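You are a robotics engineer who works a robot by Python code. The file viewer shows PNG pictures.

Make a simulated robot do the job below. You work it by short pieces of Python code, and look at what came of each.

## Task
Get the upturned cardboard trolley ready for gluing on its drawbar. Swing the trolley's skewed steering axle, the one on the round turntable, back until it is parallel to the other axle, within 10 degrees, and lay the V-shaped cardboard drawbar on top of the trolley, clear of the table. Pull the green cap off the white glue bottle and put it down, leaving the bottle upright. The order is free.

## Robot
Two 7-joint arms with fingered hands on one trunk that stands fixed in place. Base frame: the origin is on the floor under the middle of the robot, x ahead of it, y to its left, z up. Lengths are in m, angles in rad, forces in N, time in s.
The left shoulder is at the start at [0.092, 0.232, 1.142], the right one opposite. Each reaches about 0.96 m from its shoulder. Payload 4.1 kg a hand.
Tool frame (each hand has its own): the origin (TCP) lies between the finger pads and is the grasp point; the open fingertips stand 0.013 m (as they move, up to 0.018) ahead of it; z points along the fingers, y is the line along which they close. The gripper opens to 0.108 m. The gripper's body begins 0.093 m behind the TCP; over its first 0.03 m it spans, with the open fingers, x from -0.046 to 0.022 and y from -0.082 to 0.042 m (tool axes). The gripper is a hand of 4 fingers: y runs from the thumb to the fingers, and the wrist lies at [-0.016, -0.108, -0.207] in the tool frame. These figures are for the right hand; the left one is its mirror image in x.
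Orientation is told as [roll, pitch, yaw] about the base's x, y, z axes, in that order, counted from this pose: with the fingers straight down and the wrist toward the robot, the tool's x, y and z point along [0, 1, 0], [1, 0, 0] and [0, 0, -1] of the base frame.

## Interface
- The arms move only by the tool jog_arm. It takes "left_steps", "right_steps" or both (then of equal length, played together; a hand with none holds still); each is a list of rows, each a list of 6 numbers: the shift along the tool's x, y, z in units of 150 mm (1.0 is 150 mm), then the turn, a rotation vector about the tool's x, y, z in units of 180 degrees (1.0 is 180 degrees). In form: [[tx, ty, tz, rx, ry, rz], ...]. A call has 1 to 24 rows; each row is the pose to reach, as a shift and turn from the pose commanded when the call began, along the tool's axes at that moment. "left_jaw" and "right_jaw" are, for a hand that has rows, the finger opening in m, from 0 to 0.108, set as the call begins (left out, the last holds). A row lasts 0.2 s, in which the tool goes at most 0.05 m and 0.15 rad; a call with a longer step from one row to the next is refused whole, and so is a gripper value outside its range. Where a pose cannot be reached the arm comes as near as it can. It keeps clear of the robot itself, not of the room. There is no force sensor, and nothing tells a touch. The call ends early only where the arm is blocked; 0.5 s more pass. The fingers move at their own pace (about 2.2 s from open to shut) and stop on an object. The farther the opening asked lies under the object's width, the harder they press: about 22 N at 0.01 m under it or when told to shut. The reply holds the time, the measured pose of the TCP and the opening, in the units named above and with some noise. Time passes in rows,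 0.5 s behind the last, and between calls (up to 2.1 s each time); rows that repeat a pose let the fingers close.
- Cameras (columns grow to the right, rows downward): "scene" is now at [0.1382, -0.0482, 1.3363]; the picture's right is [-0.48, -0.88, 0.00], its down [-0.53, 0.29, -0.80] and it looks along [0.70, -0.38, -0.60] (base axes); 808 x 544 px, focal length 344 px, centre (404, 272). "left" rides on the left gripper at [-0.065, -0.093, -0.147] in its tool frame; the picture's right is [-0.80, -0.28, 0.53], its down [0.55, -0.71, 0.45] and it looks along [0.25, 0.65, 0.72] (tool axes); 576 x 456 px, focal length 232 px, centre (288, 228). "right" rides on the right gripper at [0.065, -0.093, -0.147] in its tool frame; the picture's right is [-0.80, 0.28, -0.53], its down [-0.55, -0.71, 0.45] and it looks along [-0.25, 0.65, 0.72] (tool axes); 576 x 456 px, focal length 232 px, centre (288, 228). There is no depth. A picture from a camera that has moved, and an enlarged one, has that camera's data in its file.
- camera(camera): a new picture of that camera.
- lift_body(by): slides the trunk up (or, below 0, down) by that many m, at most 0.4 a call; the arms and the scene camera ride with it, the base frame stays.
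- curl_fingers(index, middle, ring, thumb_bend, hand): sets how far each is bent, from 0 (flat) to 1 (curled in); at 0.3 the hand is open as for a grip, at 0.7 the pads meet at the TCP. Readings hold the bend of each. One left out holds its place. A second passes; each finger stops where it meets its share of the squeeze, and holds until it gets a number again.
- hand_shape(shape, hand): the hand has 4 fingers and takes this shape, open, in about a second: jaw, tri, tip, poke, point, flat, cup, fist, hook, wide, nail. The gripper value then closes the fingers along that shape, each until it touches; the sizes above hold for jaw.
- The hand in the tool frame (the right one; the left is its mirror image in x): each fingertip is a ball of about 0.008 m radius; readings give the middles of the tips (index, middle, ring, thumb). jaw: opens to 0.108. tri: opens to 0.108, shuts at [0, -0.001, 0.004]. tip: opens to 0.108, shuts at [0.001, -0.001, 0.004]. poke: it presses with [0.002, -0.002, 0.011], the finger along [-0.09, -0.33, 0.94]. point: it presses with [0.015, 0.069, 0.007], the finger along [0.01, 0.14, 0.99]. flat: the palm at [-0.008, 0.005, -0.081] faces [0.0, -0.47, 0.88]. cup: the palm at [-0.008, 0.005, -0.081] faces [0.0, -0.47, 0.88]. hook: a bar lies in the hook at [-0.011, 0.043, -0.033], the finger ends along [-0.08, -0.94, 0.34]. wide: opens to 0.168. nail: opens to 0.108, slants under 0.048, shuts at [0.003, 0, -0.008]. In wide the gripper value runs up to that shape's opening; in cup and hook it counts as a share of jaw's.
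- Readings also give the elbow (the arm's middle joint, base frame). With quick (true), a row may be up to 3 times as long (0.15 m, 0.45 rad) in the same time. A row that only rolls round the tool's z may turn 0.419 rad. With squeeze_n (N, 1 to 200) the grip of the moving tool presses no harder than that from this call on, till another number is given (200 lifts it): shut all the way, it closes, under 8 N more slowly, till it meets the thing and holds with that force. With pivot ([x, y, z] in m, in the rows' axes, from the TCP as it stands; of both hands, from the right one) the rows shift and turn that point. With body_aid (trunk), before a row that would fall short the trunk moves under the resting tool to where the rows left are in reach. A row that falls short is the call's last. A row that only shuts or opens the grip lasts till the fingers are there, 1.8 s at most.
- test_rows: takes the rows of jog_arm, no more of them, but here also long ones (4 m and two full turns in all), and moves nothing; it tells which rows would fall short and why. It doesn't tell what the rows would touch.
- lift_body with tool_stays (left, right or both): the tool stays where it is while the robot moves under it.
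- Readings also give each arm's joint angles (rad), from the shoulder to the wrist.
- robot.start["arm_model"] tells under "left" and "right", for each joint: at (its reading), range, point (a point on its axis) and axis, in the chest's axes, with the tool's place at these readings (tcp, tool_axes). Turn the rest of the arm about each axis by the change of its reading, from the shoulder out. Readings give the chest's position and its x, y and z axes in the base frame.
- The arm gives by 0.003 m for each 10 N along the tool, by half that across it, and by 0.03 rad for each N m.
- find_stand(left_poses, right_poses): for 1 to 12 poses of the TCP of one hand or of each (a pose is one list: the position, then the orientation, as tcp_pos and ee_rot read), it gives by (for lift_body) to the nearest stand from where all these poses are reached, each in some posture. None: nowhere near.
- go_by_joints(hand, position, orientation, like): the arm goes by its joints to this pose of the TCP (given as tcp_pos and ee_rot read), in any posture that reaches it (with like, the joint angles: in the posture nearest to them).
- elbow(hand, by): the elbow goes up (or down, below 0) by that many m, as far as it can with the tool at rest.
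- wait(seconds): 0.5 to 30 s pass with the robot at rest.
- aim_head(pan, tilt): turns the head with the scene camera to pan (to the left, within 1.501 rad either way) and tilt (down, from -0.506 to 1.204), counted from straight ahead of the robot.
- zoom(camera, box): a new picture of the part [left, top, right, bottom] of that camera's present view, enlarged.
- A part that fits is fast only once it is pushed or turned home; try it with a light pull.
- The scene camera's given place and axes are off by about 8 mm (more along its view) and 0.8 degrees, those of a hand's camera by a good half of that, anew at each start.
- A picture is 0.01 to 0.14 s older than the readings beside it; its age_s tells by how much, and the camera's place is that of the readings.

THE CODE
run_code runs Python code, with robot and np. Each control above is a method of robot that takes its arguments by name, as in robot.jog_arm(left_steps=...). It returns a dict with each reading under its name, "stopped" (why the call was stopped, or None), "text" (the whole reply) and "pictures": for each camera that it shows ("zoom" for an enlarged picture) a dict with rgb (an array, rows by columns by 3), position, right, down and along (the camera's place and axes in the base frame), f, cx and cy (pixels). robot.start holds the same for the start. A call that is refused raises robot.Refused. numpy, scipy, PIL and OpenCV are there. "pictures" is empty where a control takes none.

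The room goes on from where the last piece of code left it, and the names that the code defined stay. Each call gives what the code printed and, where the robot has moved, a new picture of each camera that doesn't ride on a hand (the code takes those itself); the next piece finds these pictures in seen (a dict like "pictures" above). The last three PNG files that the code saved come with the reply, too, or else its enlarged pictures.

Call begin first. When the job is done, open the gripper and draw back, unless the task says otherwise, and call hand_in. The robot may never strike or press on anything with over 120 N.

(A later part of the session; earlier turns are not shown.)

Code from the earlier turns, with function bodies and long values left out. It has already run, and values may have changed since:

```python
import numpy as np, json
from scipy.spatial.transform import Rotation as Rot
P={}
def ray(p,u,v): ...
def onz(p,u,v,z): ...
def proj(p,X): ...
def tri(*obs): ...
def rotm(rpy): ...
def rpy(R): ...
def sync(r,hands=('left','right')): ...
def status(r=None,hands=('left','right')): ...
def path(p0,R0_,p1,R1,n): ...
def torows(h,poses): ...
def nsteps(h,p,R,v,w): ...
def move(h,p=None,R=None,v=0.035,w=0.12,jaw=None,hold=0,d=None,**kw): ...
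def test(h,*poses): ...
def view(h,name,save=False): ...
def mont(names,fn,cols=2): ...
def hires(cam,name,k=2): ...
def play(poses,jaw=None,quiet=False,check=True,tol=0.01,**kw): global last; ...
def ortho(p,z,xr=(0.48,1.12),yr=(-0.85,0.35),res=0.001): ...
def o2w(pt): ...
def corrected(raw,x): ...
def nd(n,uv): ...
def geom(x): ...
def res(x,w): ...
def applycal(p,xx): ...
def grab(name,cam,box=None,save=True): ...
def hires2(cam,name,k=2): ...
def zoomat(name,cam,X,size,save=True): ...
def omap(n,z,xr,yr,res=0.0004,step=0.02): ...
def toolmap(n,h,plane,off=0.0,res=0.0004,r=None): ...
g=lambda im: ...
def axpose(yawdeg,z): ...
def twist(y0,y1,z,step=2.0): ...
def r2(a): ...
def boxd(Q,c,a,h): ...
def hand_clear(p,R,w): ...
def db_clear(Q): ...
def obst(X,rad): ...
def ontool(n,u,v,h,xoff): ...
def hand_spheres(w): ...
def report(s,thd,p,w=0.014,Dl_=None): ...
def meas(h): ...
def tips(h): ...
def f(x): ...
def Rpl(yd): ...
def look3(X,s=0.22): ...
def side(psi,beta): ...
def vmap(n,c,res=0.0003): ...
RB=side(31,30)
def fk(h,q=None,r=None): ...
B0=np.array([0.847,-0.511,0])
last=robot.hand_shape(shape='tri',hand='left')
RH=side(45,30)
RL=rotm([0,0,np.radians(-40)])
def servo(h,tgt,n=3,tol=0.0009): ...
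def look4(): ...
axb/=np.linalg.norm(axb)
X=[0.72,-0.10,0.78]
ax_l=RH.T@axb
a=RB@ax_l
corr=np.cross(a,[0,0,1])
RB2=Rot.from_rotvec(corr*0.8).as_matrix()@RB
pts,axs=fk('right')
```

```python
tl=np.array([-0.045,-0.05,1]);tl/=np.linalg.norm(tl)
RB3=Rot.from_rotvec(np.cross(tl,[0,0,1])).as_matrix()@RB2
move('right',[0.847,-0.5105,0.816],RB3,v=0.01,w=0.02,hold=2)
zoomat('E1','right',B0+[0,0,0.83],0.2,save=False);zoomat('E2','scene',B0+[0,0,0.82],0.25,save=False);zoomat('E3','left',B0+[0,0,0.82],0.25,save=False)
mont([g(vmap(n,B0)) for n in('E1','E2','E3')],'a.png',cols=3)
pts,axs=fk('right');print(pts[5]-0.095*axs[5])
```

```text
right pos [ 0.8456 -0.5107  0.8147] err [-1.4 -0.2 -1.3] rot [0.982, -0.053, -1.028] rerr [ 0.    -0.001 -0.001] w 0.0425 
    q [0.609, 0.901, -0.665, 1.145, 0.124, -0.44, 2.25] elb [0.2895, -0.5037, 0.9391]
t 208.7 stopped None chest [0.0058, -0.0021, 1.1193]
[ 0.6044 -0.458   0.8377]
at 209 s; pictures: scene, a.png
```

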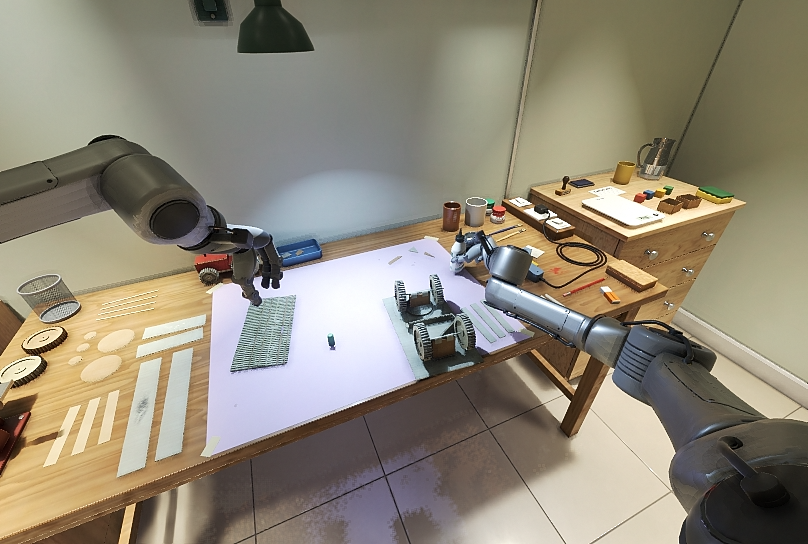

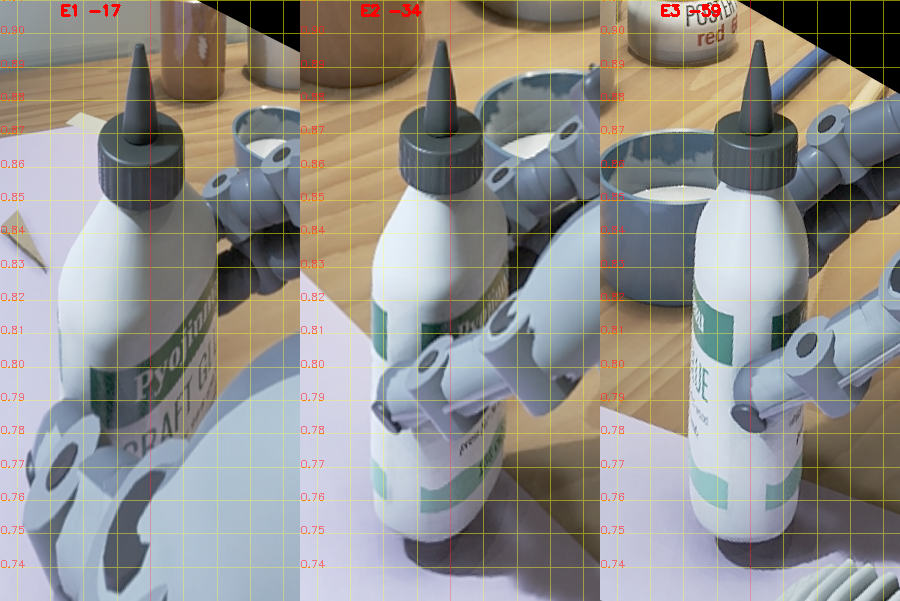

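```python
RB4=Rot.from_rotvec(np.cross([-0.018,-0.005,1],[0,0,1])).as_matrix()@RB3
move('right',[0.847,-0.511,0.809],RB4,v=0.003,hold=1)
for z in (0.8065,0.8045,0.803):
    move('right',[0.847,-0.511,z],RB4,v=0.002,hold=1,quiet=True)
    m=meas('right')[0];print(z,m,last['right_fingertips'][0],last['right_fingertips'][3])
    if m[2]-z>0.0015: break
zoomat('E1','right',B0+[0,0,0.83],0.2,save=False);zoomat('E2','scene',B0+[0,0,0.82],0.25,save=False);zoomat('E3','left',B0+[0,0,0.82],0.25,save=False)
mont([g(vmap(n,B0)) for n in('E1','E2','E3','B1','s2')],'a.png',cols=5)
```

```text
right pos [ 0.8462 -0.5125  0.8075] err [-0.8 -1.5 -1.5] rot [0.958, -0.045, -1.029] rerr [-0.     0.006 -0.003] w 0.0425 
    q [0.623, 0.906, -0.693, 1.134, 0.159, -0.449, 2.231] elb [0.2934, -0.5037, 0.9411]
t 210.0 stopped None chest [0.0059, -0.0021, 1.1193]
0.8065 [ 0.8448 -0.5107  0.8064] [0.0087, 0.0307, 0.0034] [-0.0022, -0.0314, 0.0026]
0.8045 [ 0.8461 -0.5123  0.8053] [0.0096, 0.0297, 0.0048] [-0.0022, -0.0314, 0.0026]
0.803 [ 0.846  -0.5119  0.8051] [0.0096, 0.0297, 0.0048] [-0.0022, -0.0314, 0.0026]
at 213 s; pictures: scene, a.png
```

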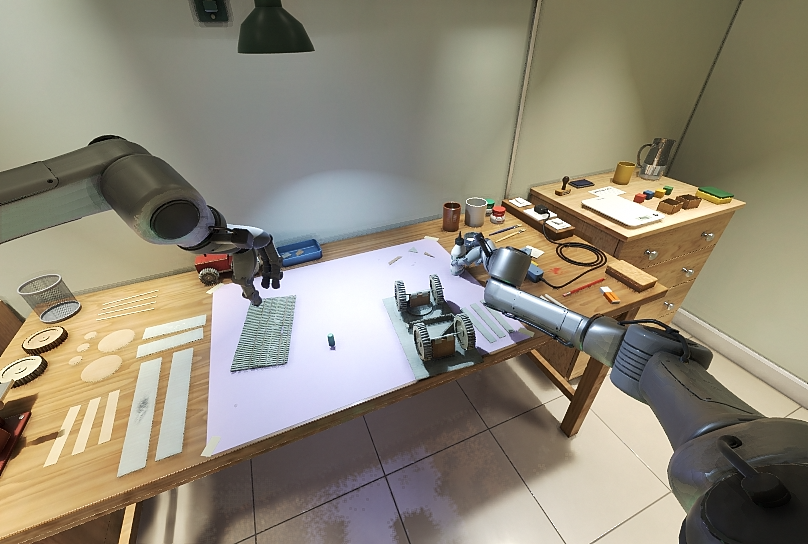

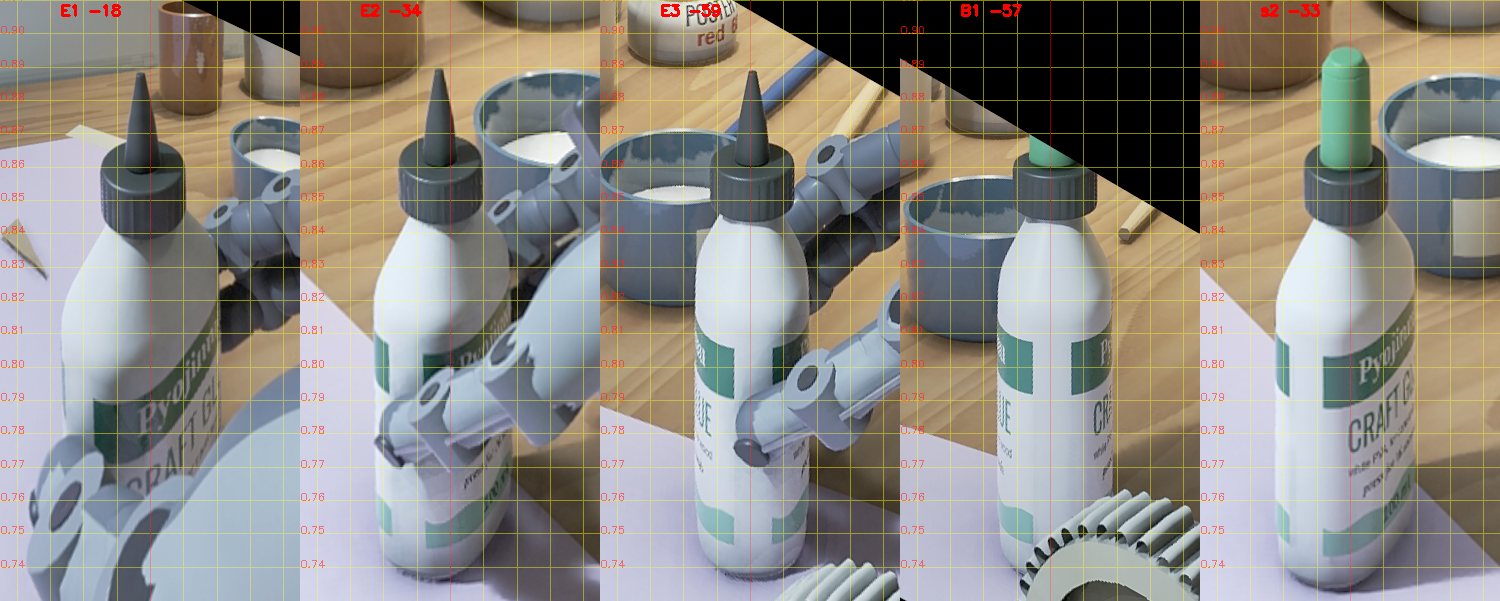

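```python
move('right',[0.847,-0.511,0.8045],RB4,hold=1,quiet=True)
move('right',jaw=0.052,hold=2,quiet=True)
move('right',jaw=0.09,hold=4)
print(last['right_fingertips'])
zoomat('E1','right',B0+[0,0,0.83],0.2,save=False);zoomat('E2','scene',B0+[0,0,0.82],0.25,save=False)
mont([g(P[n]['rgb']) for n in('E1','E2')],'a.png')
```

```text
right pos [ 0.8457 -0.5125  0.8045] err [-1.3 -1.5  0. ] rot [0.959, -0.043, -1.026] rerr [ 0.002  0.006 -0.   ] w 0.0925 
    q [0.62, 0.897, -0.688, 1.126, 0.152, -0.442, 2.229] elb [0.2895, -0.5047, 0.9378]
t 217.2 stopped None chest [0.0051, -0.0017, 1.1189]
[[0.0095, 0.0532, 0.0051], [-0.009, 0.0522, 0.0037], [-0.027, -0.0073, -0.0599], [-0.0058, -0.0528, 0.003]]
at 217 s; pictures: scene, a.png
```

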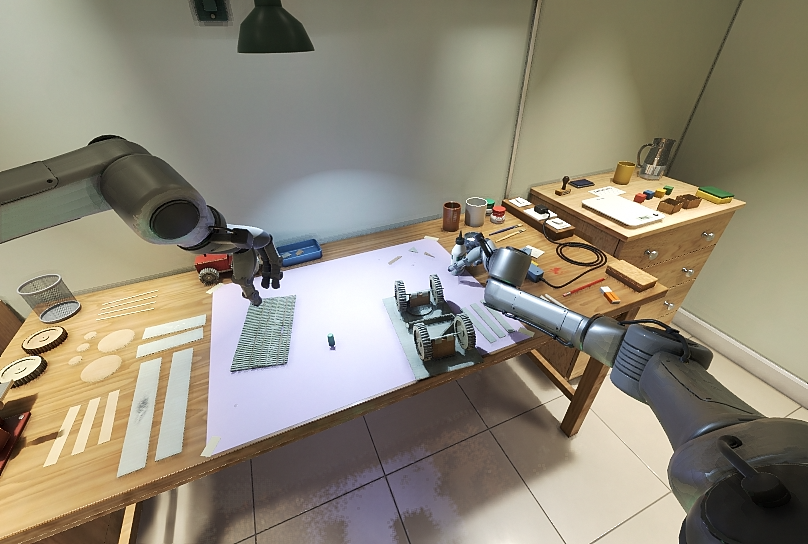

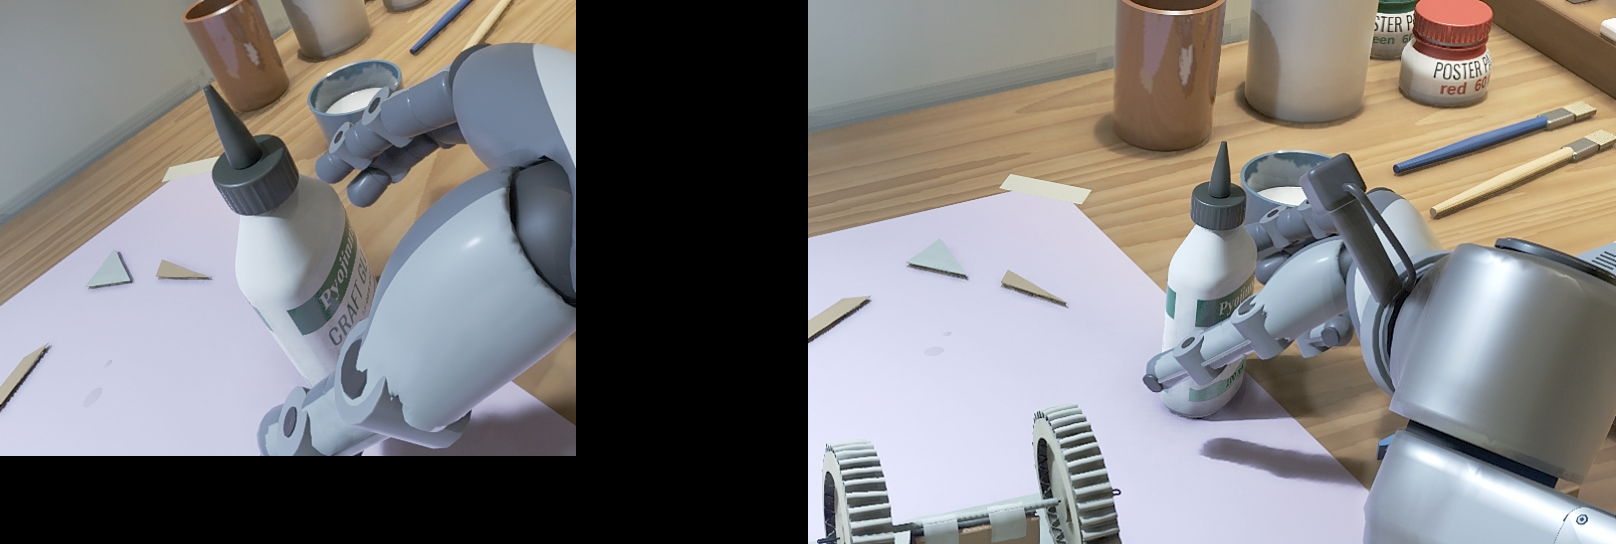

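```python
move('right',d=-0.07*RB4[:,2],v=0.012)
move('right',[0.74,-0.56,0.96],RB4,v=0.025)
test('right',([0.68,-0.50,1.0],side(20,60)),([0.66,-0.39,1.0],rotm([0,0.1,-0.3])))
move('right',[0.68,-0.50,1.0],side(20,60),w=0.1)
move('right',[0.66,-0.39,1.0],rotm([0,0.1,-0.3]),w=0.1,hold=2)
zoomat('T3','right',[0.66,-0.325,0.78],0.38,save=False)
zoomat('T4','left',[0.66,-0.325,0.78],0.3,save=False)
zoomat('T5','scene',[0.66,-0.34,0.77],0.2,save=False)
mont([g(omap('T3',0.810,(0.52,0.84),(-0.44,-0.22))),g(omap('T3',0.765,(0.52,0.84),(-0.44,-0.22)))],'a.png')
mont([g(P[n]['rgb']) for n in('T4','T5')],'b.png')
```

```text
right pos [ 0.7951 -0.5408  0.8465] err [-1.8 -1.7  2.1] rot [0.959, -0.043, -1.026] rerr [ 0.002  0.006 -0.   ] w 0.0925 
    q [0.506, 1.08, -0.651, 1.375, 0.215, -0.506, 2.269] elb [0.24, -0.5512, 0.9708]
t 219.5 stopped None chest [0.0048, -0.0019, 1.119]
right pos [ 0.7379 -0.561   0.9608] err [-2.1 -1.   0.8] rot [0.957, -0.045, -1.028] rerr [-0.001  0.007 -0.002] w 0.0925 
    q [0.463, 1.41, -0.627, 1.688, 0.414, -0.595, 2.327] elb [0.1847, -0.6032, 1.0688]
t 221.2 stopped None chest [0.0044, -0.001, 1.1167]
every row is in reach
right fingertips at the last pose, as now bent (base frame): [[0.712, -0.398, 0.99], [0.706, -0.415, 0.992], [0.65, -0.417, 1.061], [0.607, -0.381, 1.003]]
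right pos [ 0.6793 -0.4996  1.0001] err [-0.7  0.4  0.1] rot [0.526, 0.0, -1.219] rerr [ 0.001 -0.002  0.003] w 0.0925 
    q [0.859, 1.485, -0.806, 1.991, 0.808, -1.395, 2.19] elb [0.2275, -0.5951, 1.1329]
t 223.3 stopped None chest [0.0054, -0.0026, 1.1112]
right pos [ 0.6574 -0.3907  1.0018] err [-2.6 -0.7  1.8] rot [0.003, 0.104, -0.303] rerr [ 0.004  0.003 -0.003] w 0.0925 
    q [1.145, 1.368, -0.916, 1.955, 1.192, -1.45, 1.155] elb [0.2818, -0.5638, 1.1525]
t 226.1 stopped None chest [0.0046, -0.0013, 1.1091]
at 226 s; pictures: scene, a.png, b.png
```

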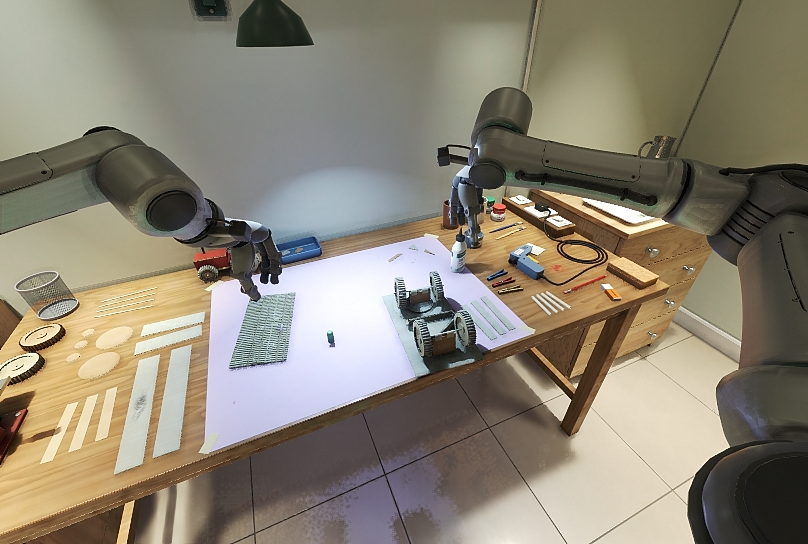

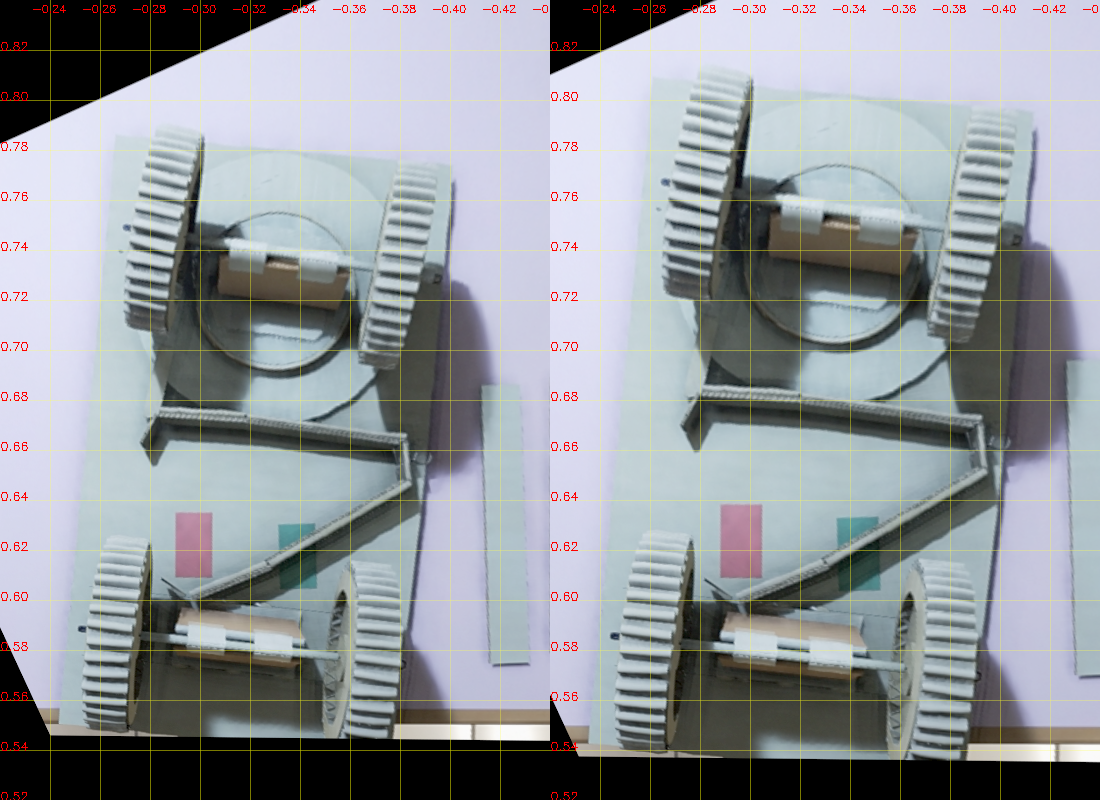

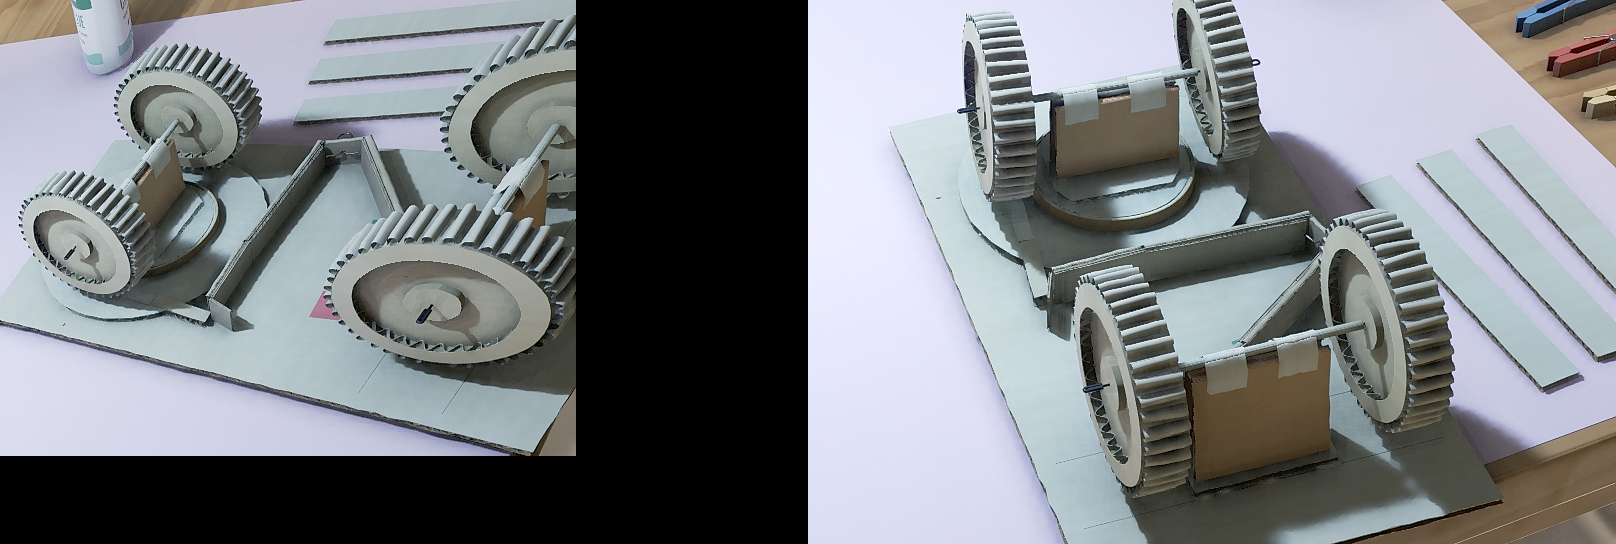

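```python
move('right',[0.50,-0.48,1.10],rotm([0,0,0]),jaw=0.108)
move('left',[0.56,0.15,1.08],rotm([0,0,0]),jaw=0.108)
last=robot.hand_shape(shape='jaw',hand='right');last=robot.hand_shape(shape='jaw',hand='left')
last=robot.aim_head(pan=-0.503,tilt=0.646)
last=robot.wait(seconds=2)
grab('Z0','scene',[330,190,510,370],save=False)
mont(['s0','Z0'],'a.png')
zoomat('b','scene',[0.72,-0.1,0.76],0.4)
status()
```

```text
right pos [ 0.4985 -0.48    1.0998] err [-1.5  0.  -0.2] rot [0.001, 0.001, -0.006] rerr [ 0.001  0.001 -0.006] w 0.1053 
    q [0.997, 2.068, -0.754, 2.222, 1.696, -1.009, 0.646] elb [0.055, -0.587, 1.2775]
t 227.9 stopped None chest [0.0041, -0.0014, 1.1091]
left pos [0.5561 0.1507 1.0813] err [-3.9  0.7  1.3] rot [-0.003, -0.005, 0.002] rerr [-0.003 -0.005  0.002] w 0.1034 
    q [1.723, 1.199, -1.176, 1.981, -1.745, 1.468, -1.951] elb [0.3477, 0.4853, 1.2626]
t 229.6 stopped None chest [0.0019, -0.0006, 1.1086]
left pos [0.5567 0.151  1.0834] err [-3.3  1.   3.4] rot [-0.002, -0.001, -0.002] rerr [-0.002 -0.001 -0.002] w 0.1055 
    q [1.723, 1.199, -1.175, 1.977, -1.74, 1.468, -1.957] elb [0.3477, 0.4853, 1.2626]
right pos [ 0.4974 -0.4812  1.1006] err [-2.6 -1.2  0.6] rot [0.0, 0.005, -0.007] rerr [ 0.     0.005 -0.007] w 0.1055 
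    q [0.997, 2.065, -0.752, 2.218, 1.696, -1.014, 0.646] elb [0.0574, -0.5874, 1.2752]
t 234.4 stopped None chest [0.0027, -0.0005, 1.1086]
at 234 s; pictures: scene, a.png, b.png
```

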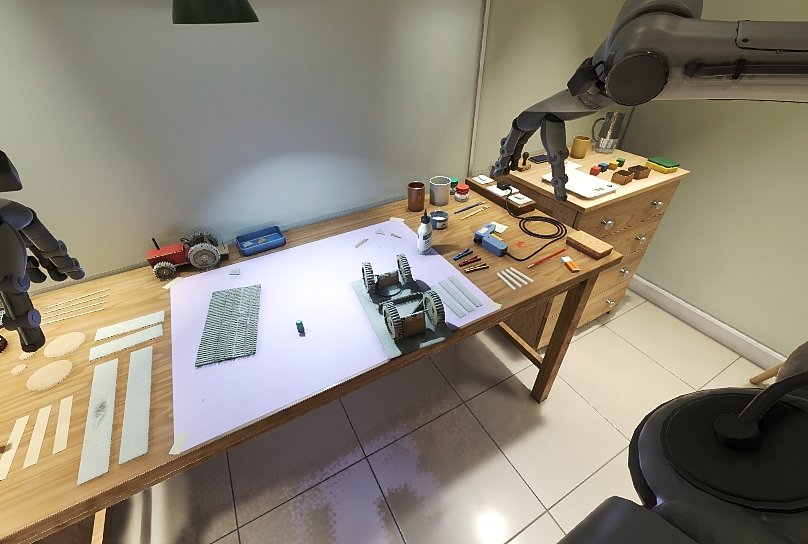

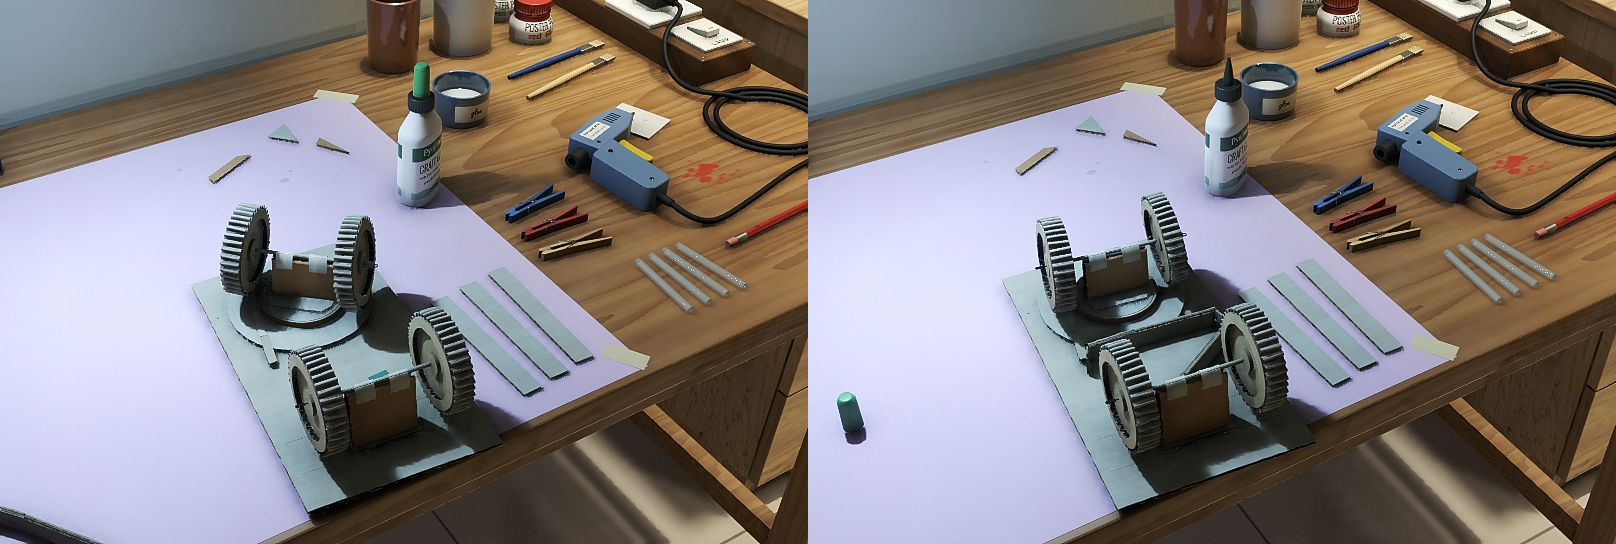

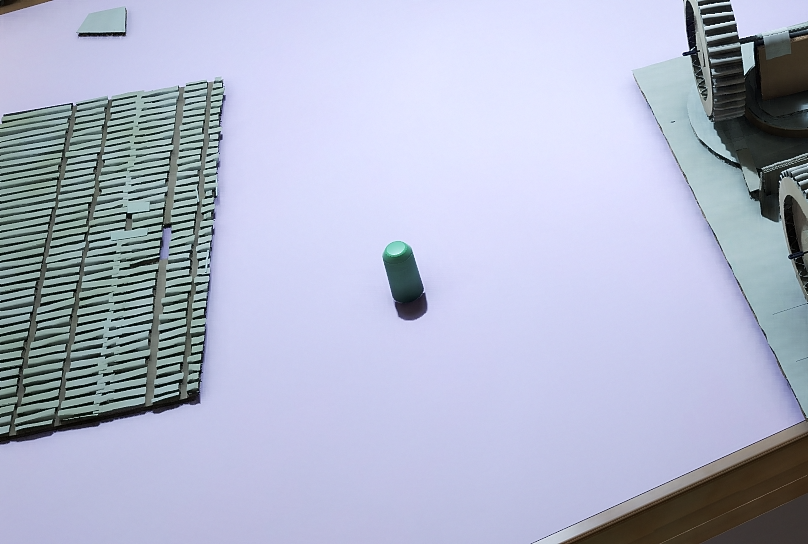

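Request:
hand_in()

```text
Handed in.
```

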